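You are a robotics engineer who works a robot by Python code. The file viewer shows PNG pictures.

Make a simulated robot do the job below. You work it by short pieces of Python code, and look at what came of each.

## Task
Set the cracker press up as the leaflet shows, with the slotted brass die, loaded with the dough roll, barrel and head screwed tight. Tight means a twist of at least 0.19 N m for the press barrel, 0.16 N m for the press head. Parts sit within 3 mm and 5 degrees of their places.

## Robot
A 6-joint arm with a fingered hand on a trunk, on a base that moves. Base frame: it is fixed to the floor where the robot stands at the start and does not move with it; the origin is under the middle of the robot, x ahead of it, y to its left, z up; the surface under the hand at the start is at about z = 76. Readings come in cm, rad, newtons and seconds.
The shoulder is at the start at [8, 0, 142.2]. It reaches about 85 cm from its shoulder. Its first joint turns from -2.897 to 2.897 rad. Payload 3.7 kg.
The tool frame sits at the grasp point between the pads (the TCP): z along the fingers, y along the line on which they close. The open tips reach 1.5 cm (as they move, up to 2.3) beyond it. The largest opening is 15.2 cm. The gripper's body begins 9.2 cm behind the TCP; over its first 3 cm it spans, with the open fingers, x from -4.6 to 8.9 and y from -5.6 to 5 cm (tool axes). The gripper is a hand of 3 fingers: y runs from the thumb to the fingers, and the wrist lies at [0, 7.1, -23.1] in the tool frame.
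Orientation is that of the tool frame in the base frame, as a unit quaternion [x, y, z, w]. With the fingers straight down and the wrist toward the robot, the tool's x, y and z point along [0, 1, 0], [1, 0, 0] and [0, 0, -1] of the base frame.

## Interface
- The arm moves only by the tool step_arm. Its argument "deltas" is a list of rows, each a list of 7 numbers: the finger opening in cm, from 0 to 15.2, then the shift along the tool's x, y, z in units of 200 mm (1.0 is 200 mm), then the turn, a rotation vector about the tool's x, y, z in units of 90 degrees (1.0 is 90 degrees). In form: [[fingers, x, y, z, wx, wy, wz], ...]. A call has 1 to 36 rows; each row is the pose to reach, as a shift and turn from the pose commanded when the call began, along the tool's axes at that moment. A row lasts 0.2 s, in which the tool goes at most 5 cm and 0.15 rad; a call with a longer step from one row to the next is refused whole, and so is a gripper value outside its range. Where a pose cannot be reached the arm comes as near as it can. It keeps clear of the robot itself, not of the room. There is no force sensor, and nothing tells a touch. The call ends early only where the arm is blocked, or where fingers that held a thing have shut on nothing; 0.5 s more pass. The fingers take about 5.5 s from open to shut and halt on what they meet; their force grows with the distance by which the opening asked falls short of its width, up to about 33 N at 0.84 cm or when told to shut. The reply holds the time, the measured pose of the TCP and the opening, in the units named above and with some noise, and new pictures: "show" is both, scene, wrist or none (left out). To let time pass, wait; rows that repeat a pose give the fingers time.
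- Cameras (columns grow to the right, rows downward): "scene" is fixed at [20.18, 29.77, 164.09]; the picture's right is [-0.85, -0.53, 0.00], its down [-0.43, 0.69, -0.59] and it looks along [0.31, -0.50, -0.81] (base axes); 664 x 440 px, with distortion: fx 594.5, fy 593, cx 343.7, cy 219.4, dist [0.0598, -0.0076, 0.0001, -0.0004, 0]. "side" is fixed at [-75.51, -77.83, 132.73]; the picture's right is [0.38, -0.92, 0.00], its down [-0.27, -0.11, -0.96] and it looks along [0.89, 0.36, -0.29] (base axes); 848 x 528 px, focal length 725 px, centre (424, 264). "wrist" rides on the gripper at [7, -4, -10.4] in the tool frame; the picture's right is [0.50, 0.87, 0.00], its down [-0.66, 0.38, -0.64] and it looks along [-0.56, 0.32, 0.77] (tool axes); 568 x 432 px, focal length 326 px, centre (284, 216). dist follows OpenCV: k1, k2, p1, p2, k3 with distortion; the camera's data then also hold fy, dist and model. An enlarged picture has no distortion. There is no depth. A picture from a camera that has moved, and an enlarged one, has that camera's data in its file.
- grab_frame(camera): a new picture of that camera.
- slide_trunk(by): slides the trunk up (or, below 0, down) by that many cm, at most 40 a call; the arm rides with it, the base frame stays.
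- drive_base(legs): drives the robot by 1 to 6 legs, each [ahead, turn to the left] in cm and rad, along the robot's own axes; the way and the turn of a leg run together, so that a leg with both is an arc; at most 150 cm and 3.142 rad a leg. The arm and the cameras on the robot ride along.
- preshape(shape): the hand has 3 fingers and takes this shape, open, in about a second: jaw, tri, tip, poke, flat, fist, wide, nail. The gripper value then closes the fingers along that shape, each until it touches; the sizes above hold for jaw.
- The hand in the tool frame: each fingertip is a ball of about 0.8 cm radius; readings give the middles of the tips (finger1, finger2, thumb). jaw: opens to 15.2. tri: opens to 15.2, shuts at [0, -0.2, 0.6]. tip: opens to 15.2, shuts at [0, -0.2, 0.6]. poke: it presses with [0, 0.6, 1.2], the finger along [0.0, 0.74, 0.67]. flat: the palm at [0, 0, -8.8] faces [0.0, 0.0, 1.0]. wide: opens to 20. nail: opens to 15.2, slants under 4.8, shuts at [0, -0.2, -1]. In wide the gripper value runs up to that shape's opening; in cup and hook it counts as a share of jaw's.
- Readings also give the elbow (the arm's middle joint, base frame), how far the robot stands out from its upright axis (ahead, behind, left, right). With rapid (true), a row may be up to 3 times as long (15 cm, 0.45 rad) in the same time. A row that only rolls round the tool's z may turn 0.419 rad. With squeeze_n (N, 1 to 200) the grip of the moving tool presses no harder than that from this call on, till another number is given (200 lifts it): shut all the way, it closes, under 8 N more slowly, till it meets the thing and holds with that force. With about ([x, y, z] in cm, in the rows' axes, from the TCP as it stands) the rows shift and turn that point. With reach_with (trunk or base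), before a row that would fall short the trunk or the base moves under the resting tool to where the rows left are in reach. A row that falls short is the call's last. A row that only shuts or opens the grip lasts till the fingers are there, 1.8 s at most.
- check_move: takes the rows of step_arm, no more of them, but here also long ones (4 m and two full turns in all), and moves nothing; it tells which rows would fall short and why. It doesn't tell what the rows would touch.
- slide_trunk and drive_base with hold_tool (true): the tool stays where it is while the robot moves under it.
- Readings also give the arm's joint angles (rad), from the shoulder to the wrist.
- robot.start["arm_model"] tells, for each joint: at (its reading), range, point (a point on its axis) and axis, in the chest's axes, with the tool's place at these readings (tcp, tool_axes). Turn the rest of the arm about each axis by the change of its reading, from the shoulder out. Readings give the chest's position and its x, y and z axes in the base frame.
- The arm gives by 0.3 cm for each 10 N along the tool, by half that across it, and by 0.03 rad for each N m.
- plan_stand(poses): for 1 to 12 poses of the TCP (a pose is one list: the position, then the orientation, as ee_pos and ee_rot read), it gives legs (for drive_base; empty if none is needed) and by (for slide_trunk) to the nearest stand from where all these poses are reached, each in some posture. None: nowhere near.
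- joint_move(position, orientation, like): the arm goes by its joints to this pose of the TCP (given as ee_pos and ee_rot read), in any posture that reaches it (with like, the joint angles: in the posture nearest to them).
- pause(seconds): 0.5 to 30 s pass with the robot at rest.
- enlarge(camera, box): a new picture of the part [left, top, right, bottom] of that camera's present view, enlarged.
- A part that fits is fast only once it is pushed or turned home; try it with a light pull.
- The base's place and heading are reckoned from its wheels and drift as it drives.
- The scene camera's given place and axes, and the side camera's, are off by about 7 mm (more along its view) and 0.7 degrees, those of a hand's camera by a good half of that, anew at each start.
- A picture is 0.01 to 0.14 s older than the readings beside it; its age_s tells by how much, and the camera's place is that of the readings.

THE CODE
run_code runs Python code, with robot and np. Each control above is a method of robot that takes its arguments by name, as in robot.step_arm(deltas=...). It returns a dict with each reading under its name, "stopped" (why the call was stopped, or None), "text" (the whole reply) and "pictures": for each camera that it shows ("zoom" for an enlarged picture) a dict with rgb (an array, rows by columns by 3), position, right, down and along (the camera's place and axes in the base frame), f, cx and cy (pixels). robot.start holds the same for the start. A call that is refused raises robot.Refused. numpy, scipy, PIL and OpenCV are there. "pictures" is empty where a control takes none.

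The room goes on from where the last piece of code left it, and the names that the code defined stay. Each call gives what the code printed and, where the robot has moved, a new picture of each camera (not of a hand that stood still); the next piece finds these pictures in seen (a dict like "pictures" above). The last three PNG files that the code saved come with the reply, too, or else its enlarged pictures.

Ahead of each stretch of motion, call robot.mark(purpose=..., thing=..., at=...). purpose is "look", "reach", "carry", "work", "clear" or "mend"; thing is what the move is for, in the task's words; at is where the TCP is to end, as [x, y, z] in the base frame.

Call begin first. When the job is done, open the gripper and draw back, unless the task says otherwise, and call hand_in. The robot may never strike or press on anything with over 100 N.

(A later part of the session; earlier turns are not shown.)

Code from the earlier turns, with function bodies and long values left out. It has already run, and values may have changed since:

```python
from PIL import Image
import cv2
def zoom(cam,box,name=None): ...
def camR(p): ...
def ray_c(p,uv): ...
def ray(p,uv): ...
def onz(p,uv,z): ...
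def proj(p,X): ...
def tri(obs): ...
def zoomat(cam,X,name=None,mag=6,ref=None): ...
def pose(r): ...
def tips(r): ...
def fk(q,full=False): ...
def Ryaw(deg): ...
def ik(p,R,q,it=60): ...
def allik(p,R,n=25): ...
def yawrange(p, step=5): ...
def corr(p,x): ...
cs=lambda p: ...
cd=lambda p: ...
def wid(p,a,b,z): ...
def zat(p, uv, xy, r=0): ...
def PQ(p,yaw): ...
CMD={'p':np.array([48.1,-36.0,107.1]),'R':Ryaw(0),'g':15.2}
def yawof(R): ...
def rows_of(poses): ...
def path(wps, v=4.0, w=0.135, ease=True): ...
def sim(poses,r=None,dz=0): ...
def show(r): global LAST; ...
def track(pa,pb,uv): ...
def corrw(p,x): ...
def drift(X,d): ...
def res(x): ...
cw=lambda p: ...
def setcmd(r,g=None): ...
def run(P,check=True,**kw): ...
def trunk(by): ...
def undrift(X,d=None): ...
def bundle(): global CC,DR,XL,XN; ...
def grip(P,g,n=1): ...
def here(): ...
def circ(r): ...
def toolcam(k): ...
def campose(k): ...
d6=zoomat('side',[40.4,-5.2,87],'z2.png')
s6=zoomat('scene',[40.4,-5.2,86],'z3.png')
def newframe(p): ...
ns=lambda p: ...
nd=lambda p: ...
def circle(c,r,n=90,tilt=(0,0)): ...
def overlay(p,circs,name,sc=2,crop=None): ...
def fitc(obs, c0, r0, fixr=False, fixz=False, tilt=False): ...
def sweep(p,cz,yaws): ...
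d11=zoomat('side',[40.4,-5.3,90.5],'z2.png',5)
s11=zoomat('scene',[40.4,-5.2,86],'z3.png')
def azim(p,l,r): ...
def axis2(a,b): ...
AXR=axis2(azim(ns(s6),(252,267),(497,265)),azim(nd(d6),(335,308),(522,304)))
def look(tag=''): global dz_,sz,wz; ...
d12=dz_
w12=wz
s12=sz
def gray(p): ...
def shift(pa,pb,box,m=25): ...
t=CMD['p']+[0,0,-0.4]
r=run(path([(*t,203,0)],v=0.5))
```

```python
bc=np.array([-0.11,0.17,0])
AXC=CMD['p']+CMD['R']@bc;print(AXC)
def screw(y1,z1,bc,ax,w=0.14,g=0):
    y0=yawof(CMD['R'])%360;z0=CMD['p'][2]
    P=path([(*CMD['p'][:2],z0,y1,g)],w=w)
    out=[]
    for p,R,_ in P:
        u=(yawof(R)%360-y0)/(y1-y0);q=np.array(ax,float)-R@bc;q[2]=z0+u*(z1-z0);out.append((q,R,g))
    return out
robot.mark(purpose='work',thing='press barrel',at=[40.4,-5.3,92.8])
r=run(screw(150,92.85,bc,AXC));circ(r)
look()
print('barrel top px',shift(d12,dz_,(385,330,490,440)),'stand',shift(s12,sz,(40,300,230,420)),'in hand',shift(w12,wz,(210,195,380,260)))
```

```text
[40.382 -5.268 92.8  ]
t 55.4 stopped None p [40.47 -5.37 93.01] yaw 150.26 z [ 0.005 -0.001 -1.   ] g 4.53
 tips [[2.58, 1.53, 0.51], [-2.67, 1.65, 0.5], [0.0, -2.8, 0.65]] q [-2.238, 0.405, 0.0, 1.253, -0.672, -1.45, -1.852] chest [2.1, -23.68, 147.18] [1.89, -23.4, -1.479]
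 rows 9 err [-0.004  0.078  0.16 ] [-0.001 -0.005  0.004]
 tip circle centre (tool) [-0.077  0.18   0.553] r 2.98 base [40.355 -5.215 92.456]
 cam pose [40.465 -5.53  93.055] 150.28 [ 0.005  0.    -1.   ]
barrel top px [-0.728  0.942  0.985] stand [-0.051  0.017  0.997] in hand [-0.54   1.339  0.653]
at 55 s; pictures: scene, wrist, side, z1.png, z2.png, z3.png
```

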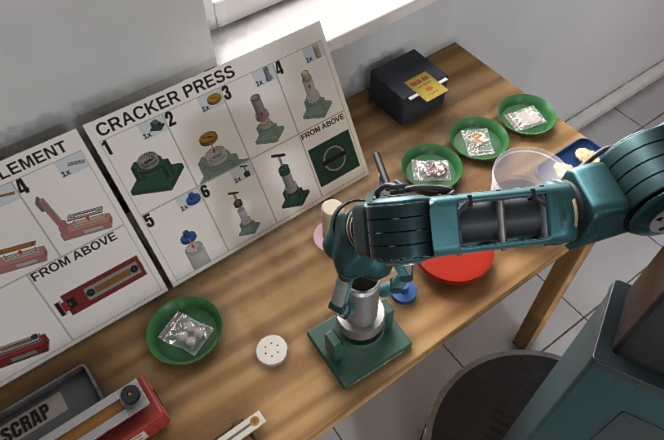

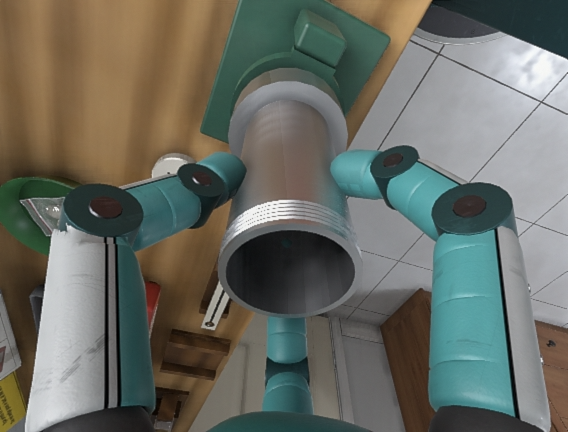

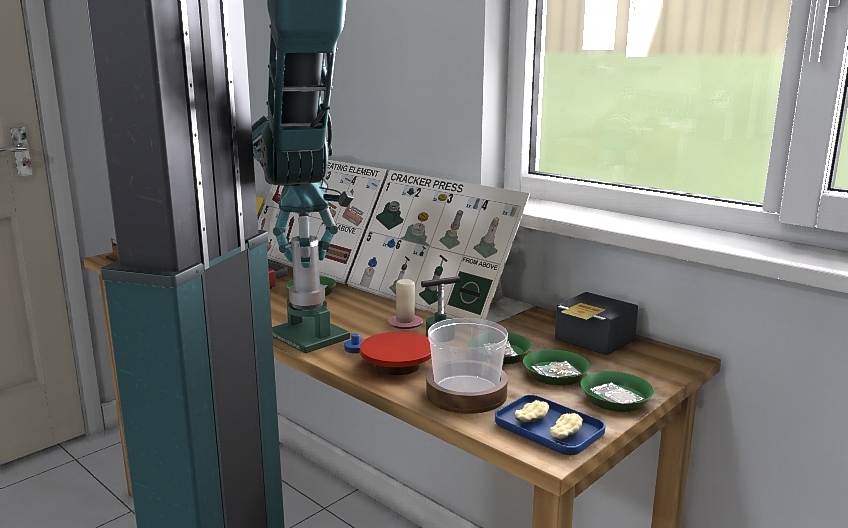

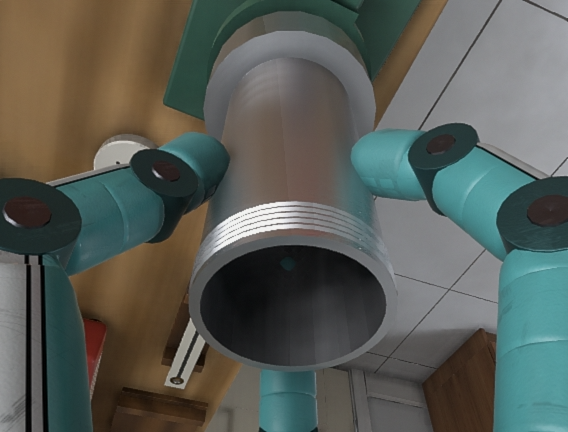

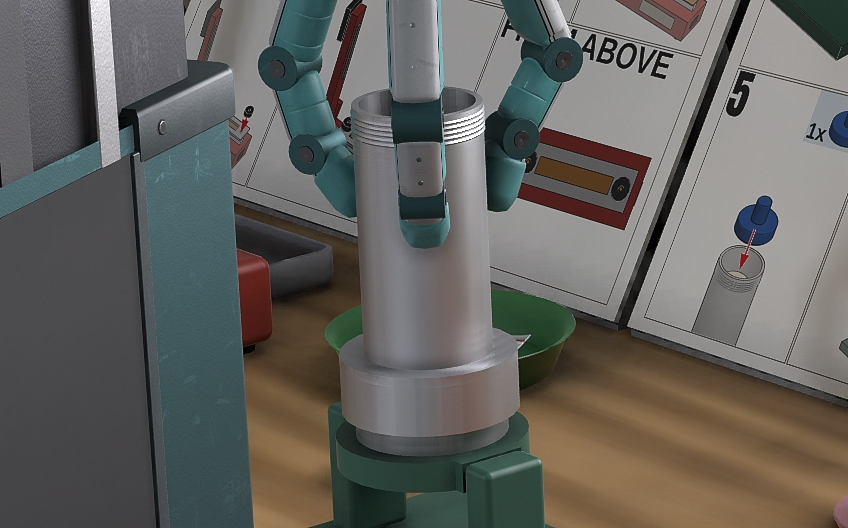

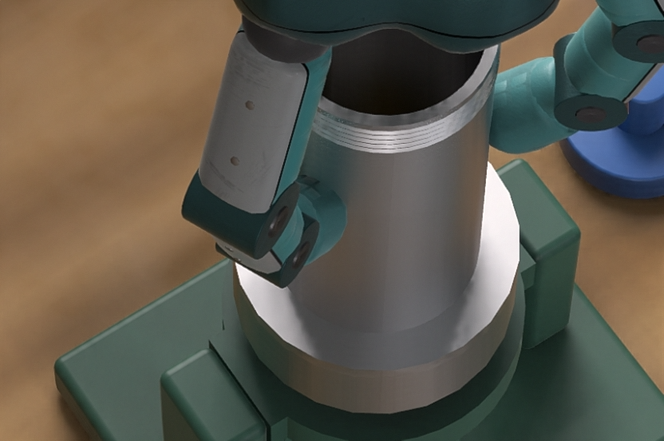

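```python
P=screw(95,92.85,bc,AXC);print(sim(P)[-3:])
r=run(P);circ(r)
look()
def rep(): print('collar px',shift(d12,dz_,(385,330,490,440)),'stand',shift(s12,sz,(40,300,230,420)),'in hand',shift(w12,wz,(210,195,380,260)))
rep()
```

```text
[[-2.223  0.637  0.84  -0.611 -1.825 -1.094  1.   ]
 [-2.216  0.663  0.789 -0.58  -1.85  -1.01   1.   ]
 [-2.213  0.676  0.765 -0.565 -1.86  -0.971  1.   ]]
t 57.8 stopped None p [40.18 -5.4  93.04] yaw 95.16 z [ 0.006 -0.004 -1.   ] g 4.57
 tips [[2.58, 1.53, 0.51], [-2.67, 1.65, 0.5], [0.0, -2.8, 0.65]] q [-2.217, 0.663, 0.0, 0.796, -0.572, -1.874, -0.977] chest [2.14, -23.7, 147.26] [1.89, -23.4, -1.479]
 rows 9 err [-0.107  0.047  0.19 ] [-0.004 -0.006  0.003]
 tip circle centre (tool) [-0.077  0.18   0.553] r 2.98 base [40.244 -5.216 92.486]
 cam pose [40.161 -5.373 93.05 ] 95.01 [ 0.005 -0.002 -1.   ]
collar px [-1.686  1.869  0.98 ] stand [-0.08   0.019  0.996] in hand [0.375 1.77  0.718]
at 58 s; pictures: scene, wrist, side, z1.png, z2.png, z3.png
```

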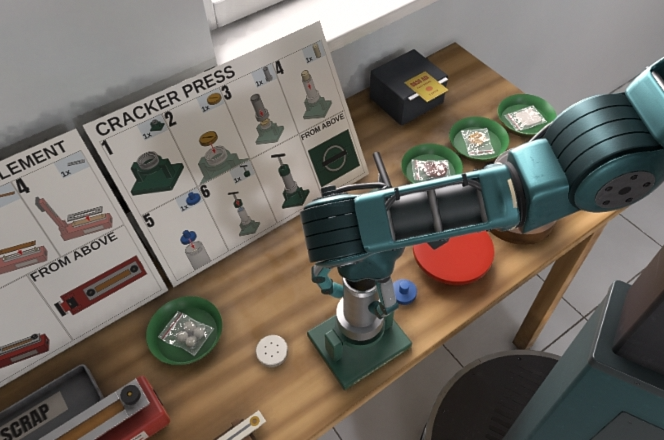

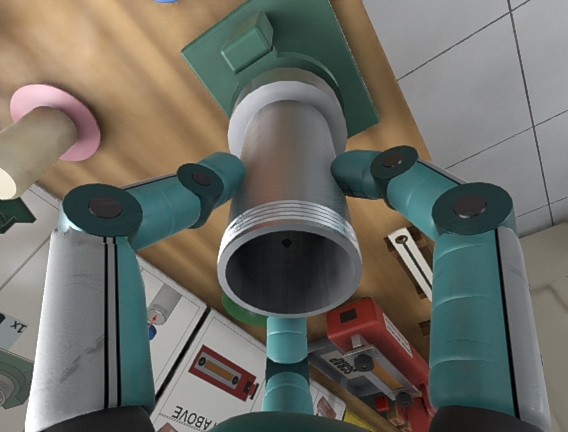

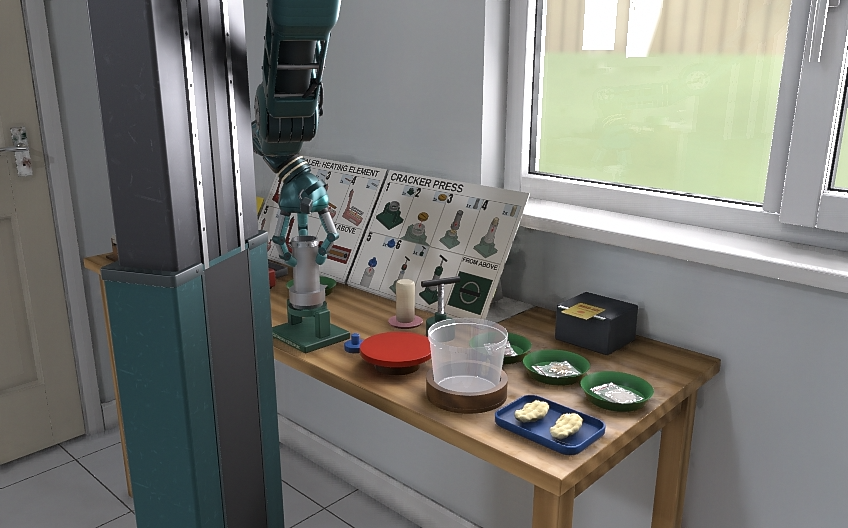

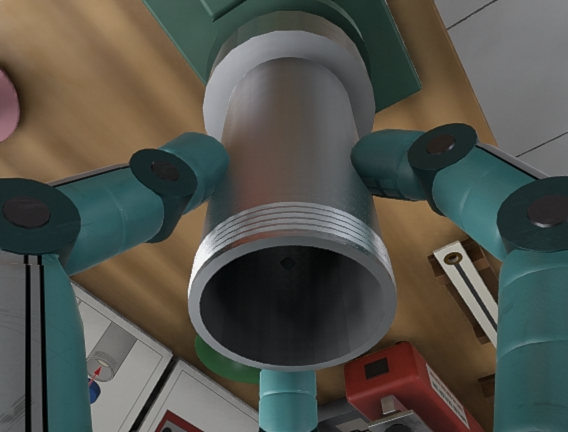

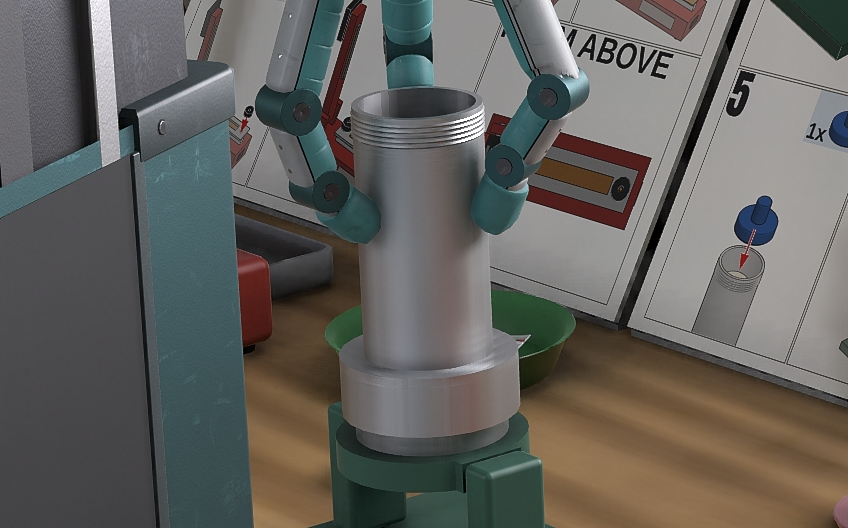

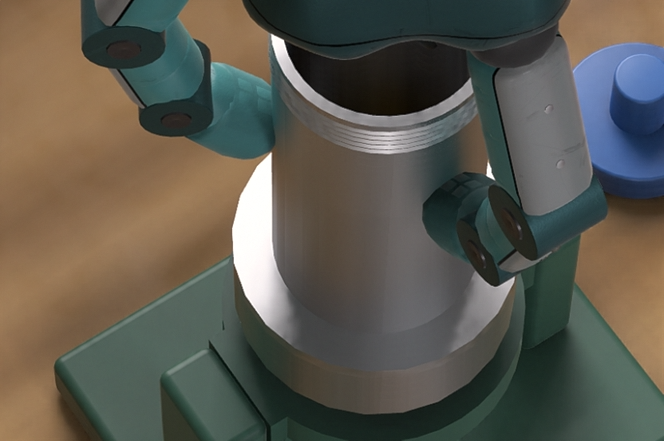

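```python
Z0=np.zeros(3)
def rewind(ax,z,y,gopen):
    # let go, centre on the axis, roll back, close
    y0=yawof(CMD['R'])%360;p=np.array([ax[0],ax[1],z])
    P=[(CMD['p'].copy(),CMD['R'].copy(),gopen),(p,Ryaw(y0+5),gopen)]
    n=int(np.ceil((y-y0-5)/15+1));sp=np.ones(n);sp[0]=.7;sp[-2]=.75;sp[-1]=.35
    for u in np.cumsum(sp)/sp.sum(): P.append((p,Ryaw(y0+5+u*(y-y0-5)),gopen))
    return P+[(p,Ryaw(y),0)]
AXC=np.array([40.40,-5.28,0])
robot.mark(purpose='work',thing='press barrel',at=[40.4,-5.3,93.0])
r=run(rewind(AXC,93.1,203,6.2),squeeze_n=4);c_=circ(r)
wA=zoom('wrist',[134,60,434,360])
r=run(screw(95,92.98,Z0,AXC));circ(r)
look();rep()
```

```text
t 62.1 stopped None p [40.52 -5.24 93.09] yaw -157.25 z [ 0.003 -0.002 -1.   ] g 4.5
 tips [[2.74, 1.64, 0.63], [-2.77, 1.6, 0.62], [-0.01, -2.94, 0.58]] q [-2.129, 0.271, 0.0, 1.466, -0.185, -1.059, -2.857] chest [2.25, -23.57, 147.21] [1.89, -23.4, -1.479]
 rows 11 err [ 0.12  0.04 -0.01] [-0.002 -0.003 -0.004]
 tip circle centre (tool) [-0.004  0.172  0.61 ] r 3.11 base [40.361 -5.304 92.48 ]
t 65.9 stopped None p [40.5  -5.34 92.9 ] yaw 95.16 z [ 0.    -0.004 -1.   ] g 4.48
 tips [[2.74, 1.64, 0.63], [-2.63, 1.52, 0.61], [-0.01, -2.94, 0.58]] q [-2.215, 0.682, 0.0, 0.754, -0.569, -1.861, -0.972] chest [2.22, -23.6, 147.21] [1.89, -23.4, -1.479]
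 rows 16 err [ 0.1  -0.06 -0.08] [-0.004 -0.     0.003]
 tip circle centre (tool) [0.088 0.117 0.607] r 3.06 base [40.402 -5.234 92.293]
 cam pose [40.439 -5.319 92.837] 95.11 [-0.002 -0.005 -1.   ]
collar px [-0.392  2.943  0.988] stand [-0.085  0.024  0.996] in hand [ 0.657 -5.928  0.765]
at 66 s; pictures: scene, wrist, side, z1.png, z2.png, z3.png
```

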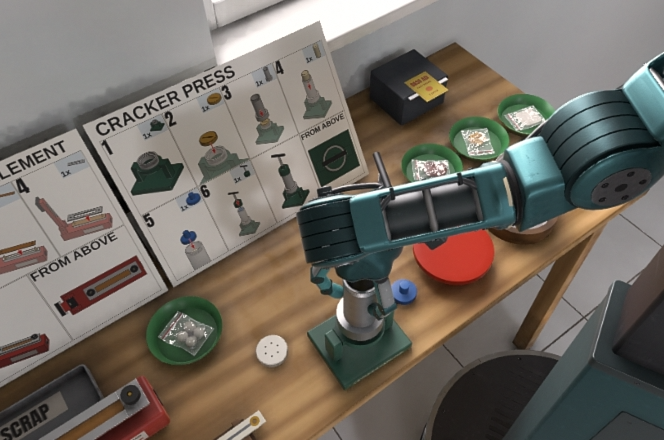

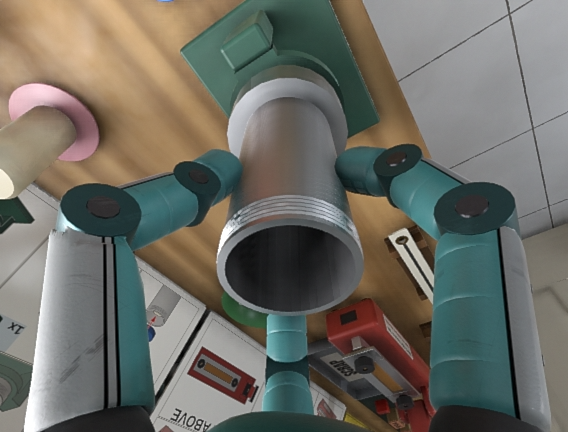

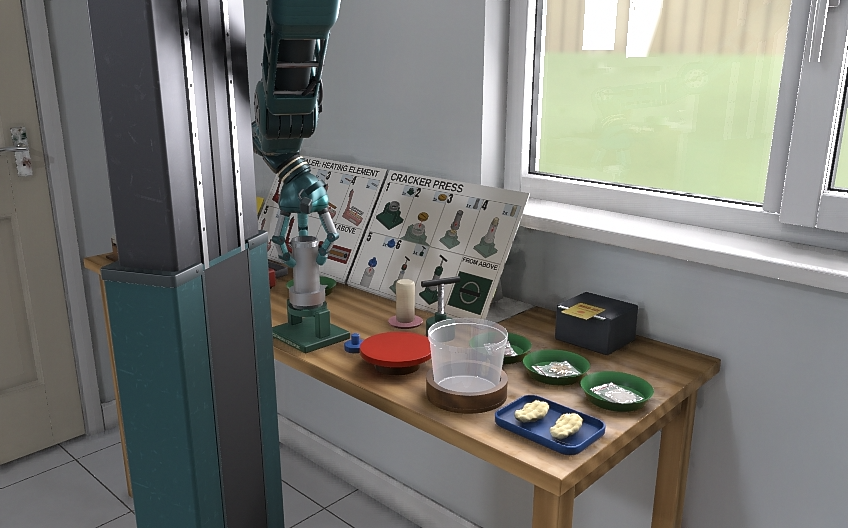

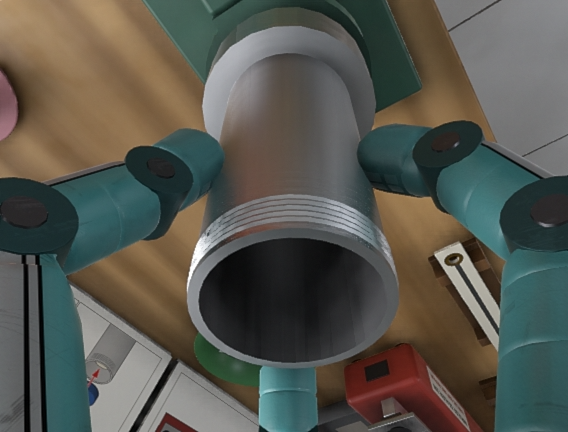

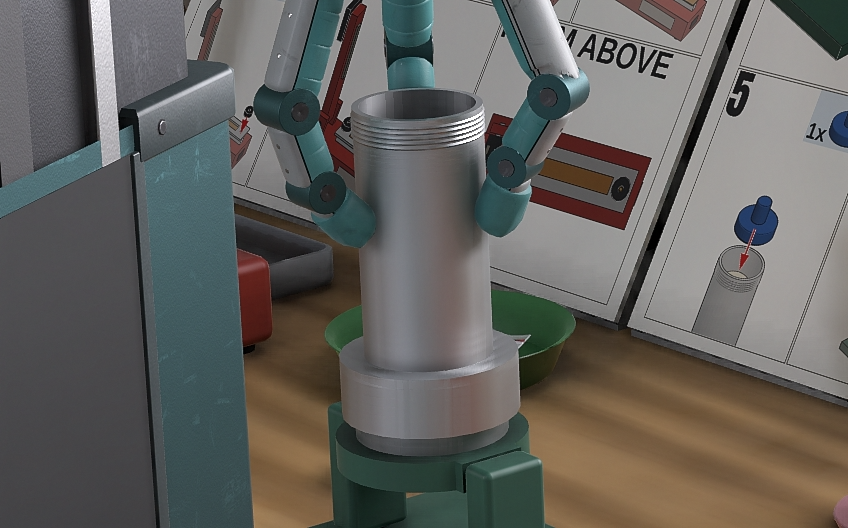

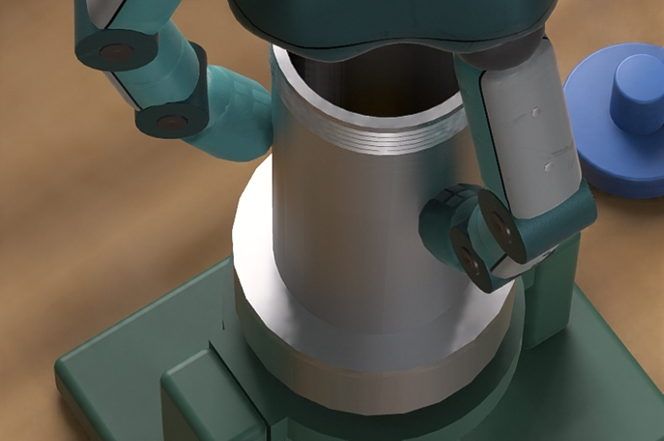

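```python
from scipy.ndimage import map_coordinates,gaussian_filter
def vshift(pa,pb,box):
    l,t,r_,b_=box;A=gaussian_filter(gray(pa),.7);B=gaussian_filter(gray(pb),.7)
    A=A-gaussian_filter(A,(3,0));B=B-gaussian_filter(B,(3,0))
    yy,xx=np.mgrid[t:b_,l:r_].astype(float);ds=np.arange(-2,14,.05);sc=[]
    a=A[t:b_,l:r_]
    from scipy.ndimage import spline_filter
    Bs=spline_filter(B)
    for d in ds:
        bb=map_coordinates(Bs,[yy+d,xx],prefilter=False);sc.append((a*bb).sum()/np.sqrt((a*a).sum()*(bb*bb).sum()))
    i=int(np.argmax(sc));return round(float(ds[i]),2),round(float(sc[i]),2)
def heights(): print('side thread',vshift(d12,dz_,(385,88,455,150)),'collar',vshift(d12,dz_,(385,360,480,380)),'scene thread',vshift(s12,sz,(345,105,410,160)))
heights()
def facet(p,c,r,arcs,n=None):
    # radial edge position against angle, then the polygon's phase
    th=np.radians(np.concatenate([np.arange(a,b_,.5) for a,b_ in arcs]));rr=np.linspace(r-.15,r+.15,121);G=gaussian_filter(gray(p),.8);E=[]
    for t in th:
        U=proj(p,np.c_[c[0]+rr*np.cos(t),c[1]+rr*np.sin(t),c[2]+0*rr]);g=np.abs(np.gradient(map_coordinates(G,[U[:,1],U[:,0]],order=1)))**3
        E.append((g*rr).sum()/g.sum())
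    E=np.array(E);out=[]
    for k in ([n] if n else (16,20,24,28,32)):
        A=np.c_[np.ones_like(th),np.cos(th),np.sin(th),np.cos(2*th),np.sin(2*th),np.cos(k*th),np.sin(k*th)];s=np.linalg.lstsq(A,E,rcond=None)[0]
        out.append((k,round(float(np.hypot(*s[-2:])),4),round(float(np.degrees(np.arctan2(s[-1],s[-2]))/k%(360/k)),1)))
    return out
print(facet(ns(s12),[*AXR,84.05],3.46,[(60,180)]));print(facet(ns(sz),[*AXR,83.95],3.46,[(60,180)]))
print(facet(ns(s12),[*AXR,86.45],3.46,[(0,70)]));print(facet(ns(sz),[*AXR,86.35],3.46,[(0,70)]))
sB1,dB1,wB1=sz,dz_,wz
Image.fromarray(np.vstack([cv2.resize(k['rgb'][0:170,190:390],None,fx=3,fy=3,interpolation=cv2.INTER_CUBIC) for k in(wA,wz)])).save('z1.png')
```

```text
side thread (3.0, 0.93) collar (2.9, 0.98) scene thread (2.7, 0.95)
[(16, 0.0012, 10.5), (20, 0.0008, 6.4), (24, 0.0108, 0.8), (28, 0.003, 11.1), (32, 0.001, 6.9)]
[(16, 0.0008, 6.1), (20, 0.0006, 5.3), (24, 0.0106, 14.1), (28, 0.0031, 10.0), (32, 0.0012, 6.5)]
[(16, 0.0027, 15.2), (20, 0.0046, 9.5), (24, 0.0122, 13.6), (28, 0.0034, 3.2), (32, 0.0029, 1.7)]
[(16, 0.0023, 11.5), (20, 0.0044, 7.3), (24, 0.0115, 12.0), (28, 0.004, 2.3), (32, 0.0029, 1.0)]
at 66 s; pictures: z1.png
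```

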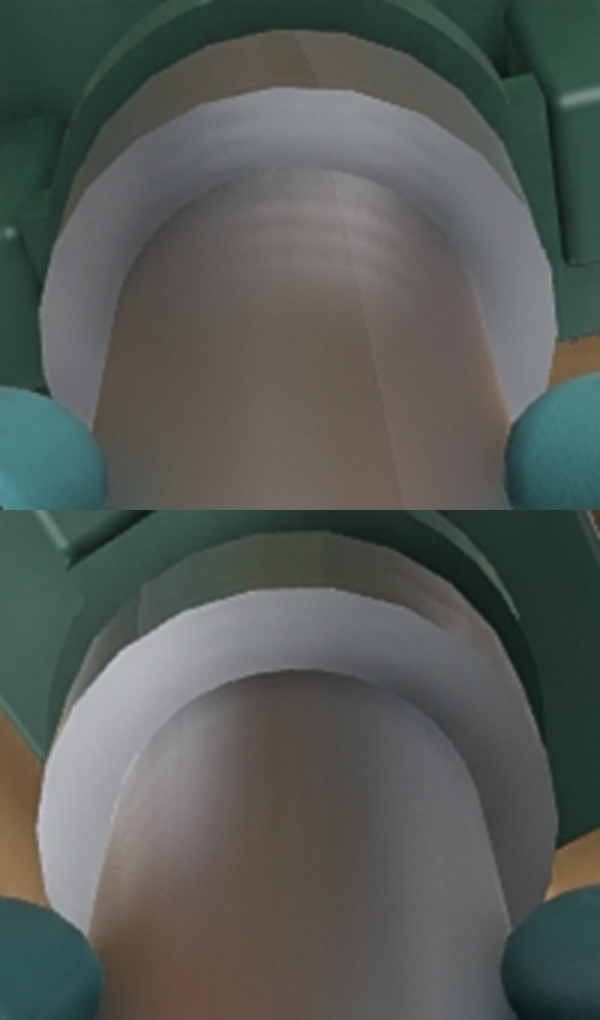

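```python
def fac(): print('facet',facet(ns(sz),[*AXR,83.95],3.46,[(60,180)],24),facet(ns(sz),[*AXR,86.35],3.46,[(0,70)],24))
P=here()+screw(83,92.98,Z0,AXC,w=0.05);print(sim(P)[-1])
r=run(P,squeeze_n=10);circ(r)
look();rep();heights();fac()
sB2,dB2,wB2=sz,dz_,wz
```

```text
[-2.194  0.746  0.631 -0.471 -1.898 -0.766  1.   ]
t 68.0 stopped None p [40.48 -5.34 92.85] yaw 83.23 z [-0.    -0.002 -1.   ] g 4.47
 tips [[2.69, 1.6, 0.67], [-2.59, 1.52, 0.61], [-0.01, -2.94, 0.58]] q [-2.196, 0.75, 0.0, 0.618, -0.475, -1.892, -0.764] chest [2.21, -23.61, 147.11] [1.89, -23.4, -1.479]
 rows 8 err [ 0.08 -0.06 -0.13] [-0.002  0.     0.004]
 tip circle centre (tool) [0.072 0.084 0.62 ] r 3.03 base [40.418 -5.249 92.23 ]
 cam pose [40.299 -5.322 92.854] 83.14 [ 0.    -0.001 -1.   ]
collar px [0.128 3.033 0.992] stand [-0.103  0.041  0.996] in hand [ 0.47  -4.168  0.751]
side thread (3.15, 0.97) collar (3.1, 0.99) scene thread (2.9, 0.97)
facet [(24, 0.0119, 2.1)] [(24, 0.0127, 0.3)]
at 68 s; pictures: scene, wrist, side, z1.png, z2.png, z3.png
```

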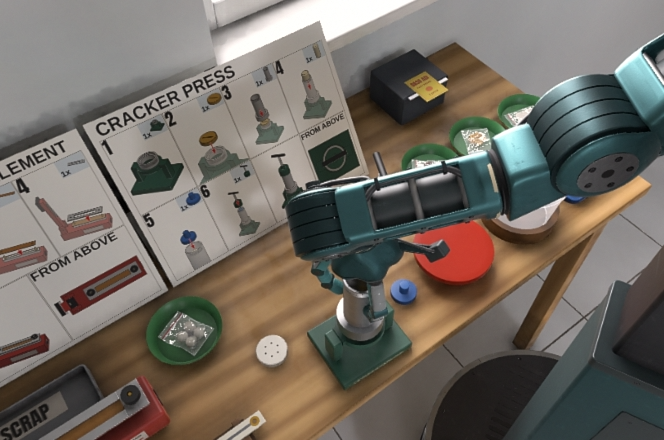

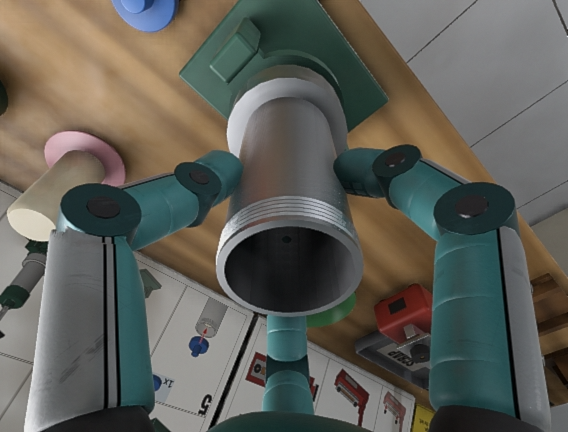

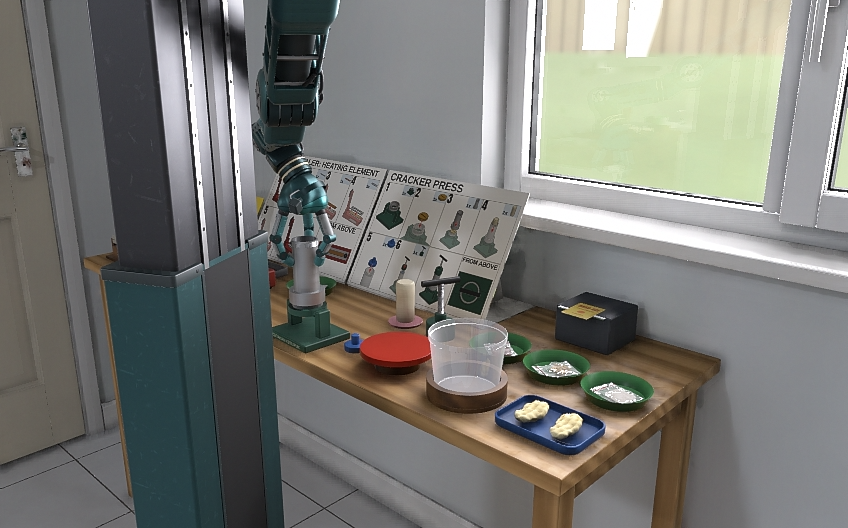

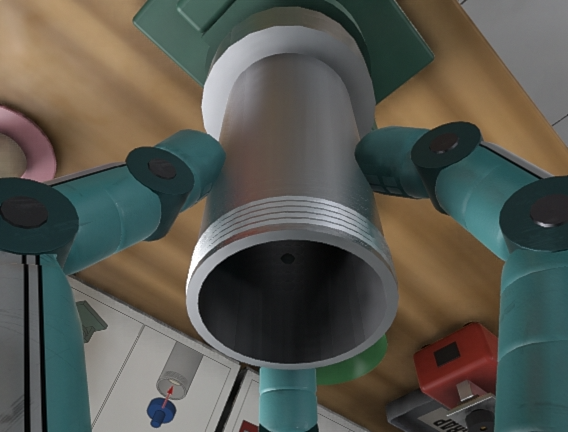

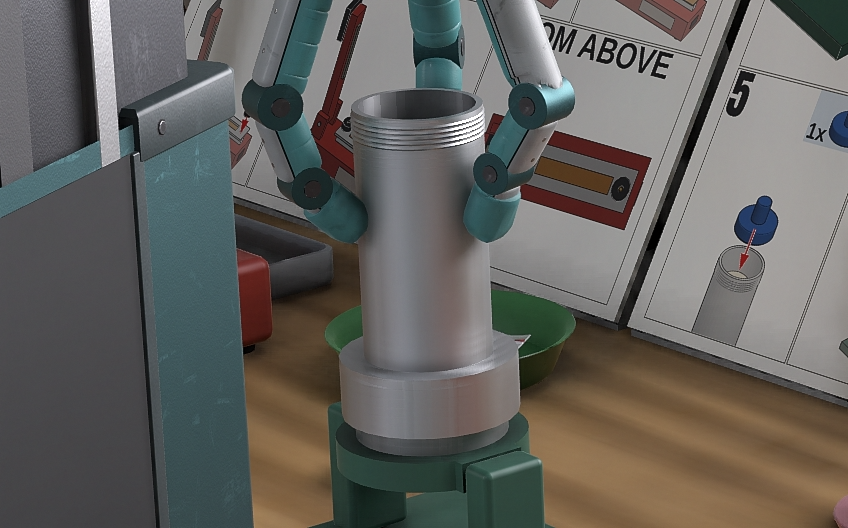

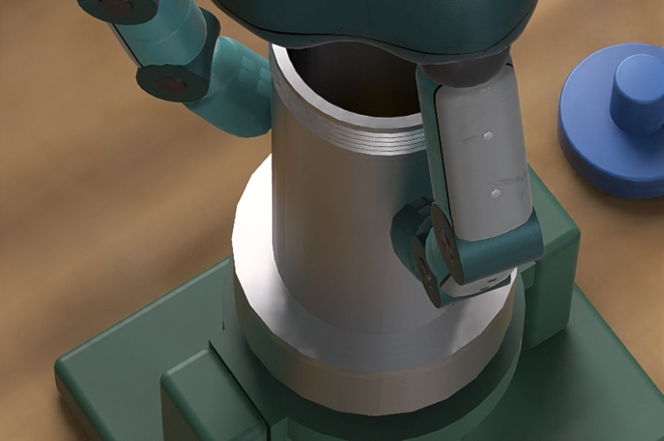

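```python
def phase(): 
    return facet(ns(sz),[*AXR,83.92],3.46,[(60,180)],24)[0][2]
robot.mark(purpose='work',thing='press barrel',at=[40.4,-5.3,93.0])
r=run(rewind(AXC,93.05,203,6.2),squeeze_n=10);circ(r)
look();ph=phase();print('phase',ph);heights()
y=203;z=93.05
for k in range(3):
    y-=36;z-=0.03
    r=run(screw(y,z,Z0,AXC));look();p2=phase();slip=(p2-(ph-36)+7.5)%15-7.5;ph=p2
    sh=shift(s12,sz,(40,300,230,420))
    print('phase',p2,'slip',round(slip,1),'stand',sh);heights()
    if abs(slip)>1.0 or np.abs(sh[:2]).max()>2: break
```

```text
t 72.9 stopped None p [40.36 -5.2  92.93] yaw -157.16 z [ 0.002 -0.001 -1.   ] g 4.59
 tips [[2.61, 1.52, 0.41], [-2.72, 1.61, 0.62], [-0.04, -2.9, 0.61]] q [-2.129, 0.269, 0.0, 1.464, -0.187, -1.056, -2.857] chest [2.35, -23.43, 147.12] [1.89, -23.4, -1.479]
 rows 12 err [-0.04  0.08 -0.12] [-0.001 -0.002 -0.003]
 tip circle centre (tool) [-0.079  0.128  0.547] r 3.03 base [40.212 -5.177 92.383]
 cam pose [40.468 -5.419 92.903] -157.06 [ 0.002 -0.002 -1.   ]
phase 2.2
side thread (3.15, 0.97) collar (3.1, 0.99) scene thread (2.85, 0.98)
t 74.7 stopped None p [40.38 -5.36 93.03] yaw 167.09 z [ 0.003  0.002 -1.   ] g 4.57
 tips [[2.61, 1.52, 0.41], [-2.72, 1.61, 0.62], [-0.04, -2.9, 0.61]] q [-2.218, 0.344, 0.0, 1.347, -0.585, -1.293, -2.128] chest [2.32, -23.45, 147.12] [1.89, -23.4, -1.479]
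 rows 7 err [-0.02 -0.08  0.01] [ 0.002 -0.003  0.002]
 cam pose [40.355 -5.521 92.884] 167.03 [ 0.002  0.001 -1.   ]
phase 12.0 slip 0.8 stand [-0.106  0.046  0.994]
side thread (3.7, 0.56) collar (3.55, 0.97) scene thread (3.3, 0.72)
t 76.4 stopped None p [40.34 -5.38 93.01] yaw 130.96 z [ 0.003 -0.003 -1.   ] g 4.56
 tips [[2.69, 1.46, 0.45], [-2.64, 1.45, 0.59], [-0.04, -2.9, 0.61]] q [-2.248, 0.49, 0.0, 1.105, -0.702, -1.623, -1.545] chest [2.17, -23.62, 147.22] [1.9, -23.41, -1.479]
 rows 7 err [-0.06 -0.1   0.02] [-0.003 -0.003 -0.001]
 cam pose [40.348 -5.436 92.851] 130.92 [ 0.003 -0.    -1.   ]
phase 6.3 slip 0.3 stand [-0.123  0.057  0.996]
side thread (4.15, 0.88) collar (4.05, 0.98) scene thread (3.75, 0.95)
t 78.2 stopped None p [40.22 -5.36 92.82] yaw 94.93 z [ 0.004 -0.002 -1.   ] g 4.57
 tips [[2.69, 1.46, 0.45], [-2.64, 1.45, 0.59], [-0.04, -2.9, 0.61]] q [-2.215, 0.674, 0.0, 0.768, -0.567, -1.861, -0.969] chest [2.12, -23.57, 147.26] [1.89, -23.4, -1.479]
 rows 7 err [-0.18 -0.08 -0.14] [-0.002 -0.004 -0.001]
 cam pose [40.201 -5.375 92.73 ] 94.97 [ 0.003 -0.    -1.   ]
phase 0.2 slip -0.1 stand [-0.146  0.072  0.995]
side thread (4.65, 0.93) collar (4.55, 0.97) scene thread (4.25, 0.95)
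at 78 s; pictures: scene, wrist, side, z1.png, z2.png, z3.png
```

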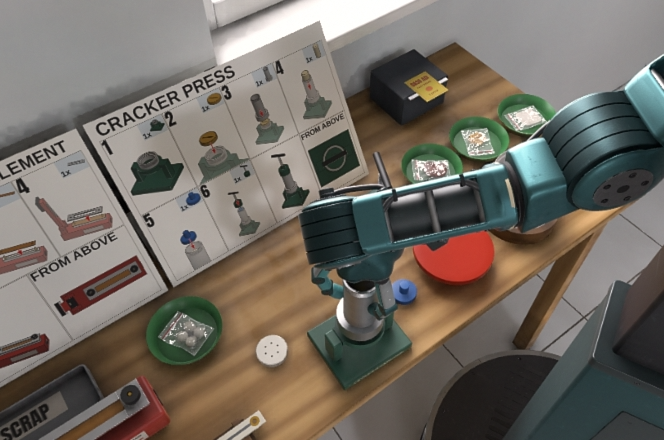

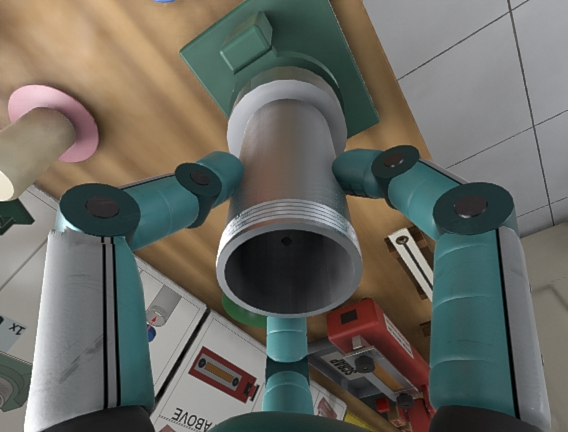

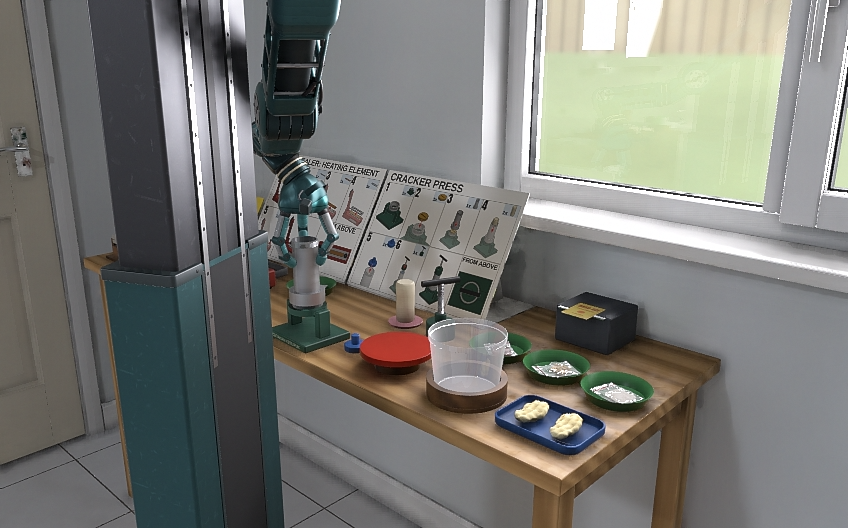

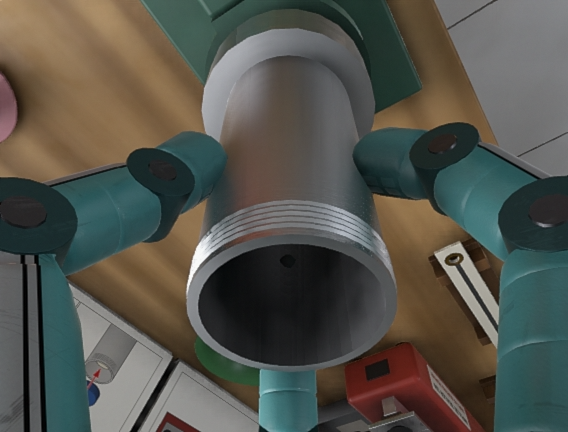

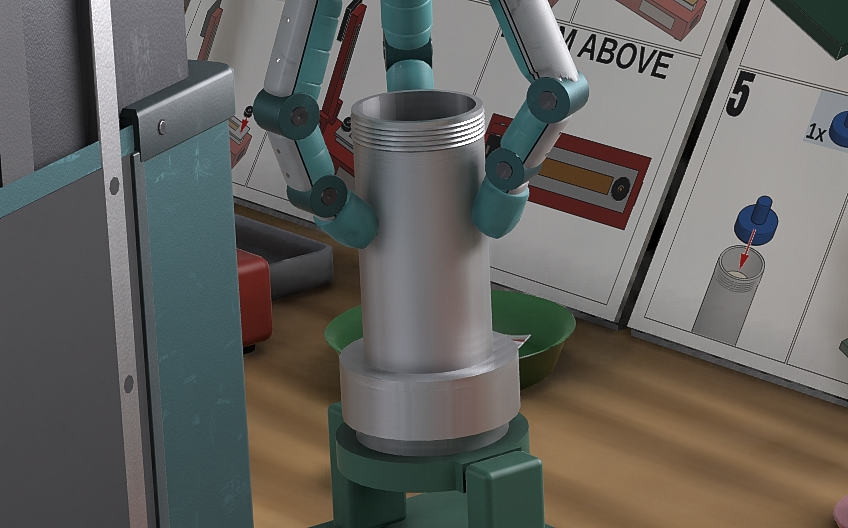

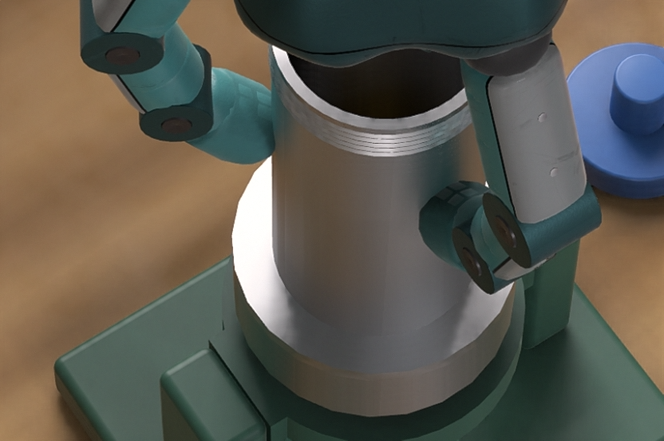

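```python
def vshift(pa,pb,box,lo=-2,hi=24):
    from scipy.ndimage import spline_filter
    l,t,r_,b_=box;A=gaussian_filter(gray(pa),.7);B=gaussian_filter(gray(pb),.7)
    A=A-gaussian_filter(A,(3,0));B=B-gaussian_filter(B,(3,0))
    yy,xx=np.mgrid[t:b_,l:r_].astype(float);ds=np.arange(lo,hi,.05);sc=[];a=A[t:b_,l:r_];Bs=spline_filter(B)
    for d in ds:
        bb=map_coordinates(Bs,[yy+d,xx],prefilter=False);sc.append((a*bb).sum()/np.sqrt((a*a).sum()*(bb*bb).sum()))
    i=int(np.argmax(sc));return round(float(ds[i]),2),round(float(sc[i]),2)
h=4.55;AXC=np.array([40.39,-5.27,0])
robot.mark(purpose='work',thing='press barrel',at=[40.4,-5.3,93.0])
for k in range(3):
    r=run(rewind(AXC,93.05,203,6.2),squeeze_n=5);circ(r)
    r=run(screw(88,92.97,Z0,AXC));circ(r)
    look();p2=phase();slip=(p2-(ph-115)+7.5)%15-7.5;ph=p2
    h2=vshift(d12,dz_,(385,360,480,380),h-1,h+4)[0];dh=h2-h;h=h2
    sh=shift(s12,sz,(40,300,230,420))
    print('== phase',p2,'slip',round(slip,1),'h',h,'deg by height',round(dh*72),'stand',sh)
    if dh*72<95 or np.abs(sh[:2]).max()>2: break
```

```text
t 82.8 stopped None p [40.33 -5.24 92.9 ] yaw -156.84 z [ 0.003 -0.002 -1.   ] g 4.59
 tips [[2.74, 1.58, 0.61], [-2.67, 1.63, 0.57], [0.04, -3.04, 0.65]] q [-2.131, 0.267, 0.0, 1.464, -0.185, -1.056, -2.861] chest [2.33, -23.65, 147.13] [1.89, -23.4, -1.479]
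 rows 11 err [-0.06  0.03 -0.15] [-0.002 -0.003  0.003]
 tip circle centre (tool) [0.021 0.07  0.61 ] r 3.11 base [40.276 -5.288 92.29 ]
t 86.6 stopped None p [40.34 -5.32 92.88] yaw 88.17 z [ 0.002 -0.006 -1.   ] g 4.55
 tips [[2.74, 1.58, 0.61], [-2.77, 1.45, 0.65], [0.04, -3.04, 0.65]] q [-2.206, 0.717, 0.0, 0.686, -0.517, -1.887, -0.85] chest [2.37, -23.69, 147.13] [1.89, -23.4, -1.479]
 rows 17 err [-0.05 -0.05 -0.09] [-0.006 -0.002  0.003]
 tip circle centre (tool) [0.019 0.071 0.637] r 3.11 base [40.324 -5.252 92.243]
 cam pose [40.378 -5.311 92.75 ] 88.05 [ 0.    -0.004 -1.   ]
== phase 5.0 slip -0.2 h 6.05 deg by height 108 stand [-0.15   0.079  0.995]
t 91.2 stopped None p [40.39 -5.18 92.83] yaw -157.00 z [ 0.006 -0.002 -1.   ] g 4.58
 tips [[2.81, 1.55, 0.61], [-2.75, 1.59, 0.54], [0.04, -3.04, 0.65]] q [-2.133, 0.271, 0.0, 1.461, -0.19, -1.054, -2.852] chest [2.33, -23.65, 147.13] [1.89, -23.4, -1.479]
 rows 12 err [ 0.    0.09 -0.22] [-0.002 -0.006  0.   ]
 tip circle centre (tool) [0.019 0.103 0.6  ] r 3.14 base [40.306 -5.239 92.23 ]
t 94.9 stopped None p [40.36 -5.36 92.82] yaw 88.17 z [-0.    -0.004 -1.   ] g 4.52
 tips [[2.81, 1.55, 0.61], [-2.73, 1.59, 0.59], [0.04, -3.04, 0.65]] q [-2.204, 0.71, 0.0, 0.696, -0.518, -1.888, -0.853] chest [2.33, -23.69, 147.14] [1.89, -23.4, -1.479]
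 rows 17 err [-0.03 -0.09 -0.15] [-0.004  0.     0.003]
 tip circle centre (tool) [0.029 0.097 0.617] r 3.14 base [40.334 -5.264 92.203]
 cam pose [40.41  -5.396 92.828] 88.12 [ 0.003 -0.002 -1.   ]
== phase 11.4 slip 1.4 h 7.65 deg by height 115 stand [-0.159  0.114  0.995]
t 99.3 stopped None p [40.3  -5.24 92.88] yaw -157.09 z [ 0.003 -0.002 -1.   ] g 4.47
 tips [[2.81, 1.55, 0.61], [-2.75, 1.62, 0.62], [-0.01, -3.12, 0.52]] q [-2.131, 0.267, 0.0, 1.466, -0.188, -1.056, -2.854] chest [2.33, -23.66, 147.13] [1.89, -23.4, -1.479]
 rows 12 err [-0.09  0.03 -0.17] [-0.002 -0.003 -0.002]
 tip circle centre (tool) [0.011 0.054 0.583] r 3.17 base [40.256 -5.272 92.297]
t 103.2 stopped None p [40.42 -5.34 92.84] yaw 87.94 z [ 0.002  0.002 -1.   ] g 4.53
 tips [[2.73, 1.64, 0.64], [-2.69, 1.61, 0.61], [0.01, -2.97, 0.6]] q [-2.204, 0.709, 0.0, 0.703, -0.515, -1.89, -0.853] chest [2.31, -23.65, 147.13] [1.89, -23.4, -1.479]
 rows 17 err [ 0.03 -0.07 -0.13] [ 0.002 -0.002 -0.001]
 tip circle centre (tool) [0.028 0.127 0.617] r 3.10 base [40.398 -5.211 92.224]
 cam pose [40.394 -5.346 92.841] 87.93 [ 0.003  0.001 -1.   ]
== phase 2.7 slip 1.3 h 9.15 deg by height 108 stand [-0.159  0.132  0.995]
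at 103 s; pictures: scene, wrist, side, z1.png, z2.png, z3.png
```

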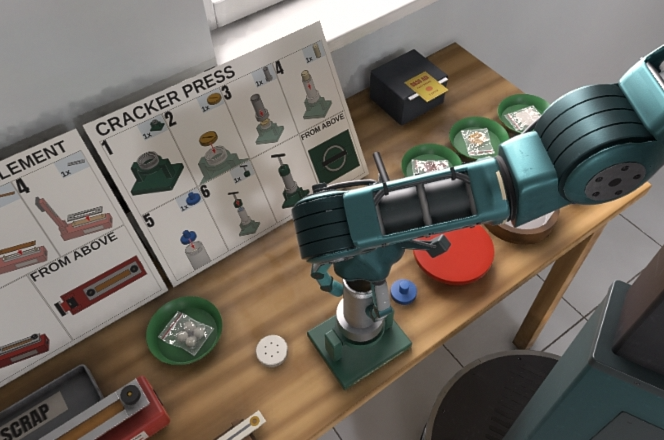

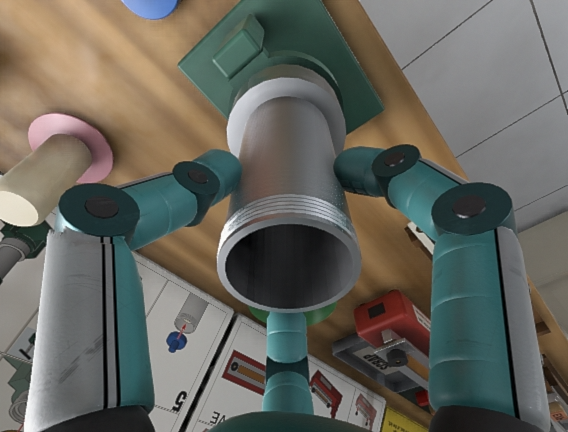

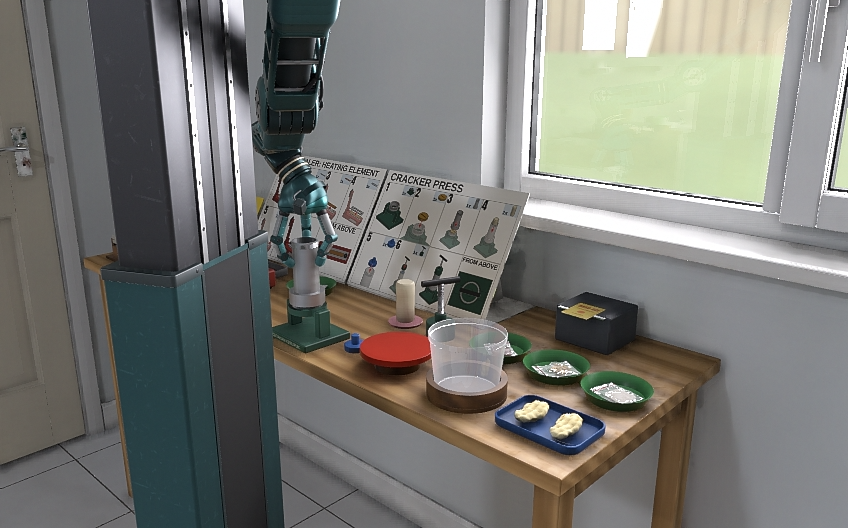

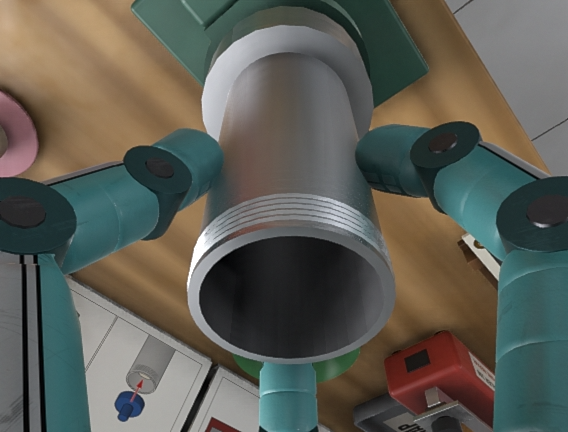

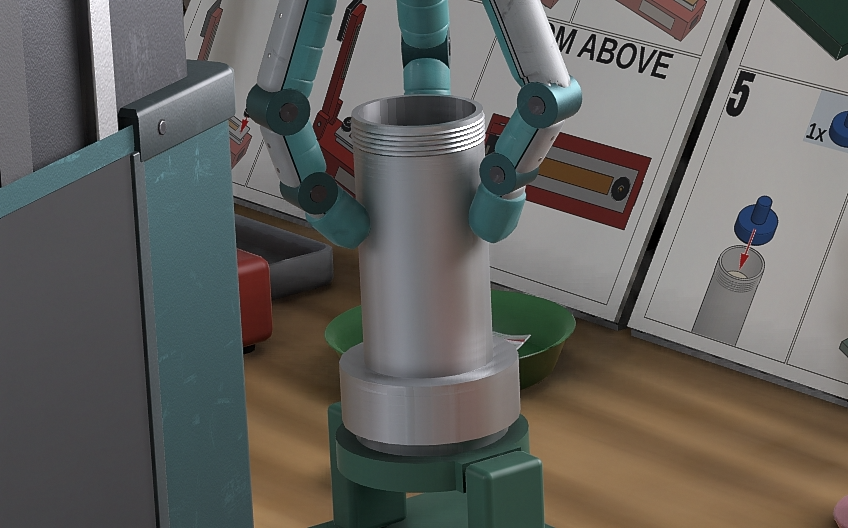

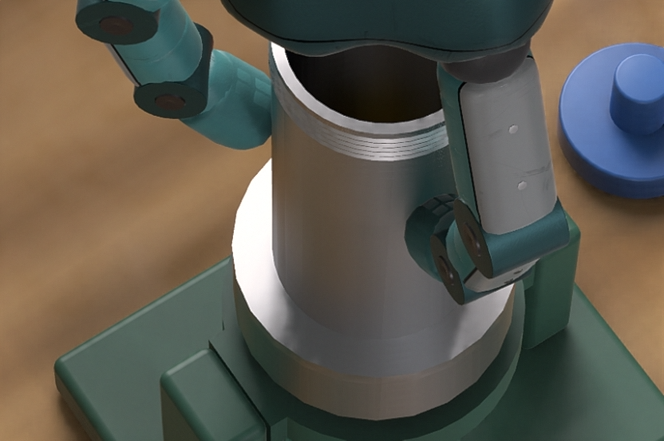

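```python
def phase(): 
    return facet(ns(sz),[*AXR,84.05-h/25],3.46,[(60,180)],24)[0][2]
def measure(turn):
    global ph,h
    look()
    h2=vshift(d12,dz_,(385,360,480,380),h-1,h+4)[0];dh=h2-h;h=h2
    p2=phase();slip=(p2-(ph-turn)+7.5)%15-7.5;ph=p2
    sh=shift(s12,sz,(40,300,230,420))
    print('== phase',p2,'slip',round(slip,1),'h',h,'deg by height',round(dh*74),'stand',sh)
    return dh*74<turn-11 or abs(slip)>3.5 or np.abs(sh[:2]).max()>2
done=False
for k in range(3):
    r=run(rewind(AXC,92.95,203,6.2),squeeze_n=5)
    r=run(screw(138,92.91,Z0,AXC))
    if measure(65): break
    r=run(screw(88,92.88,Z0,AXC))
    if measure(50): break
```

```text
t 108.2 stopped None p [40.46 -5.21 92.78] yaw -157.16 z [ 0.001 -0.006 -1.   ] g 4.47
 tips [[2.78, 1.61, 0.66], [-2.69, 1.51, 0.56], [0.01, -2.97, 0.6]] q [-2.135, 0.271, 0.0, 1.456, -0.192, -1.054, -2.852] chest [2.31, -23.64, 147.13] [1.89, -23.4, -1.479]
 rows 12 err [ 0.07  0.06 -0.17] [-0.006 -0.001 -0.003]
t 110.9 stopped None p [40.37 -5.21 92.73] yaw 138.26 z [ 0.005  0.002 -1.   ] g 4.38
 tips [[2.78, 1.61, 0.66], [-2.59, 1.49, 0.56], [-0.04, -3.02, 0.74]] q [-2.248, 0.456, 0.0, 1.164, -0.696, -1.557, -1.655] chest [2.44, -23.5, 147.16] [1.89, -23.4, -1.479]
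 rows 11 err [-0.02  0.06 -0.18] [ 0.002 -0.005  0.005]
 cam pose [40.425 -5.283 92.753] 138.30 [ 0.004  0.004 -1.   ]
== phase 10.6 slip -2.1 h 9.6 deg by height 33 stand [-0.151  0.132  0.995]
at 111 s; pictures: scene, wrist, side, z1.png, z2.png, z3.png
```

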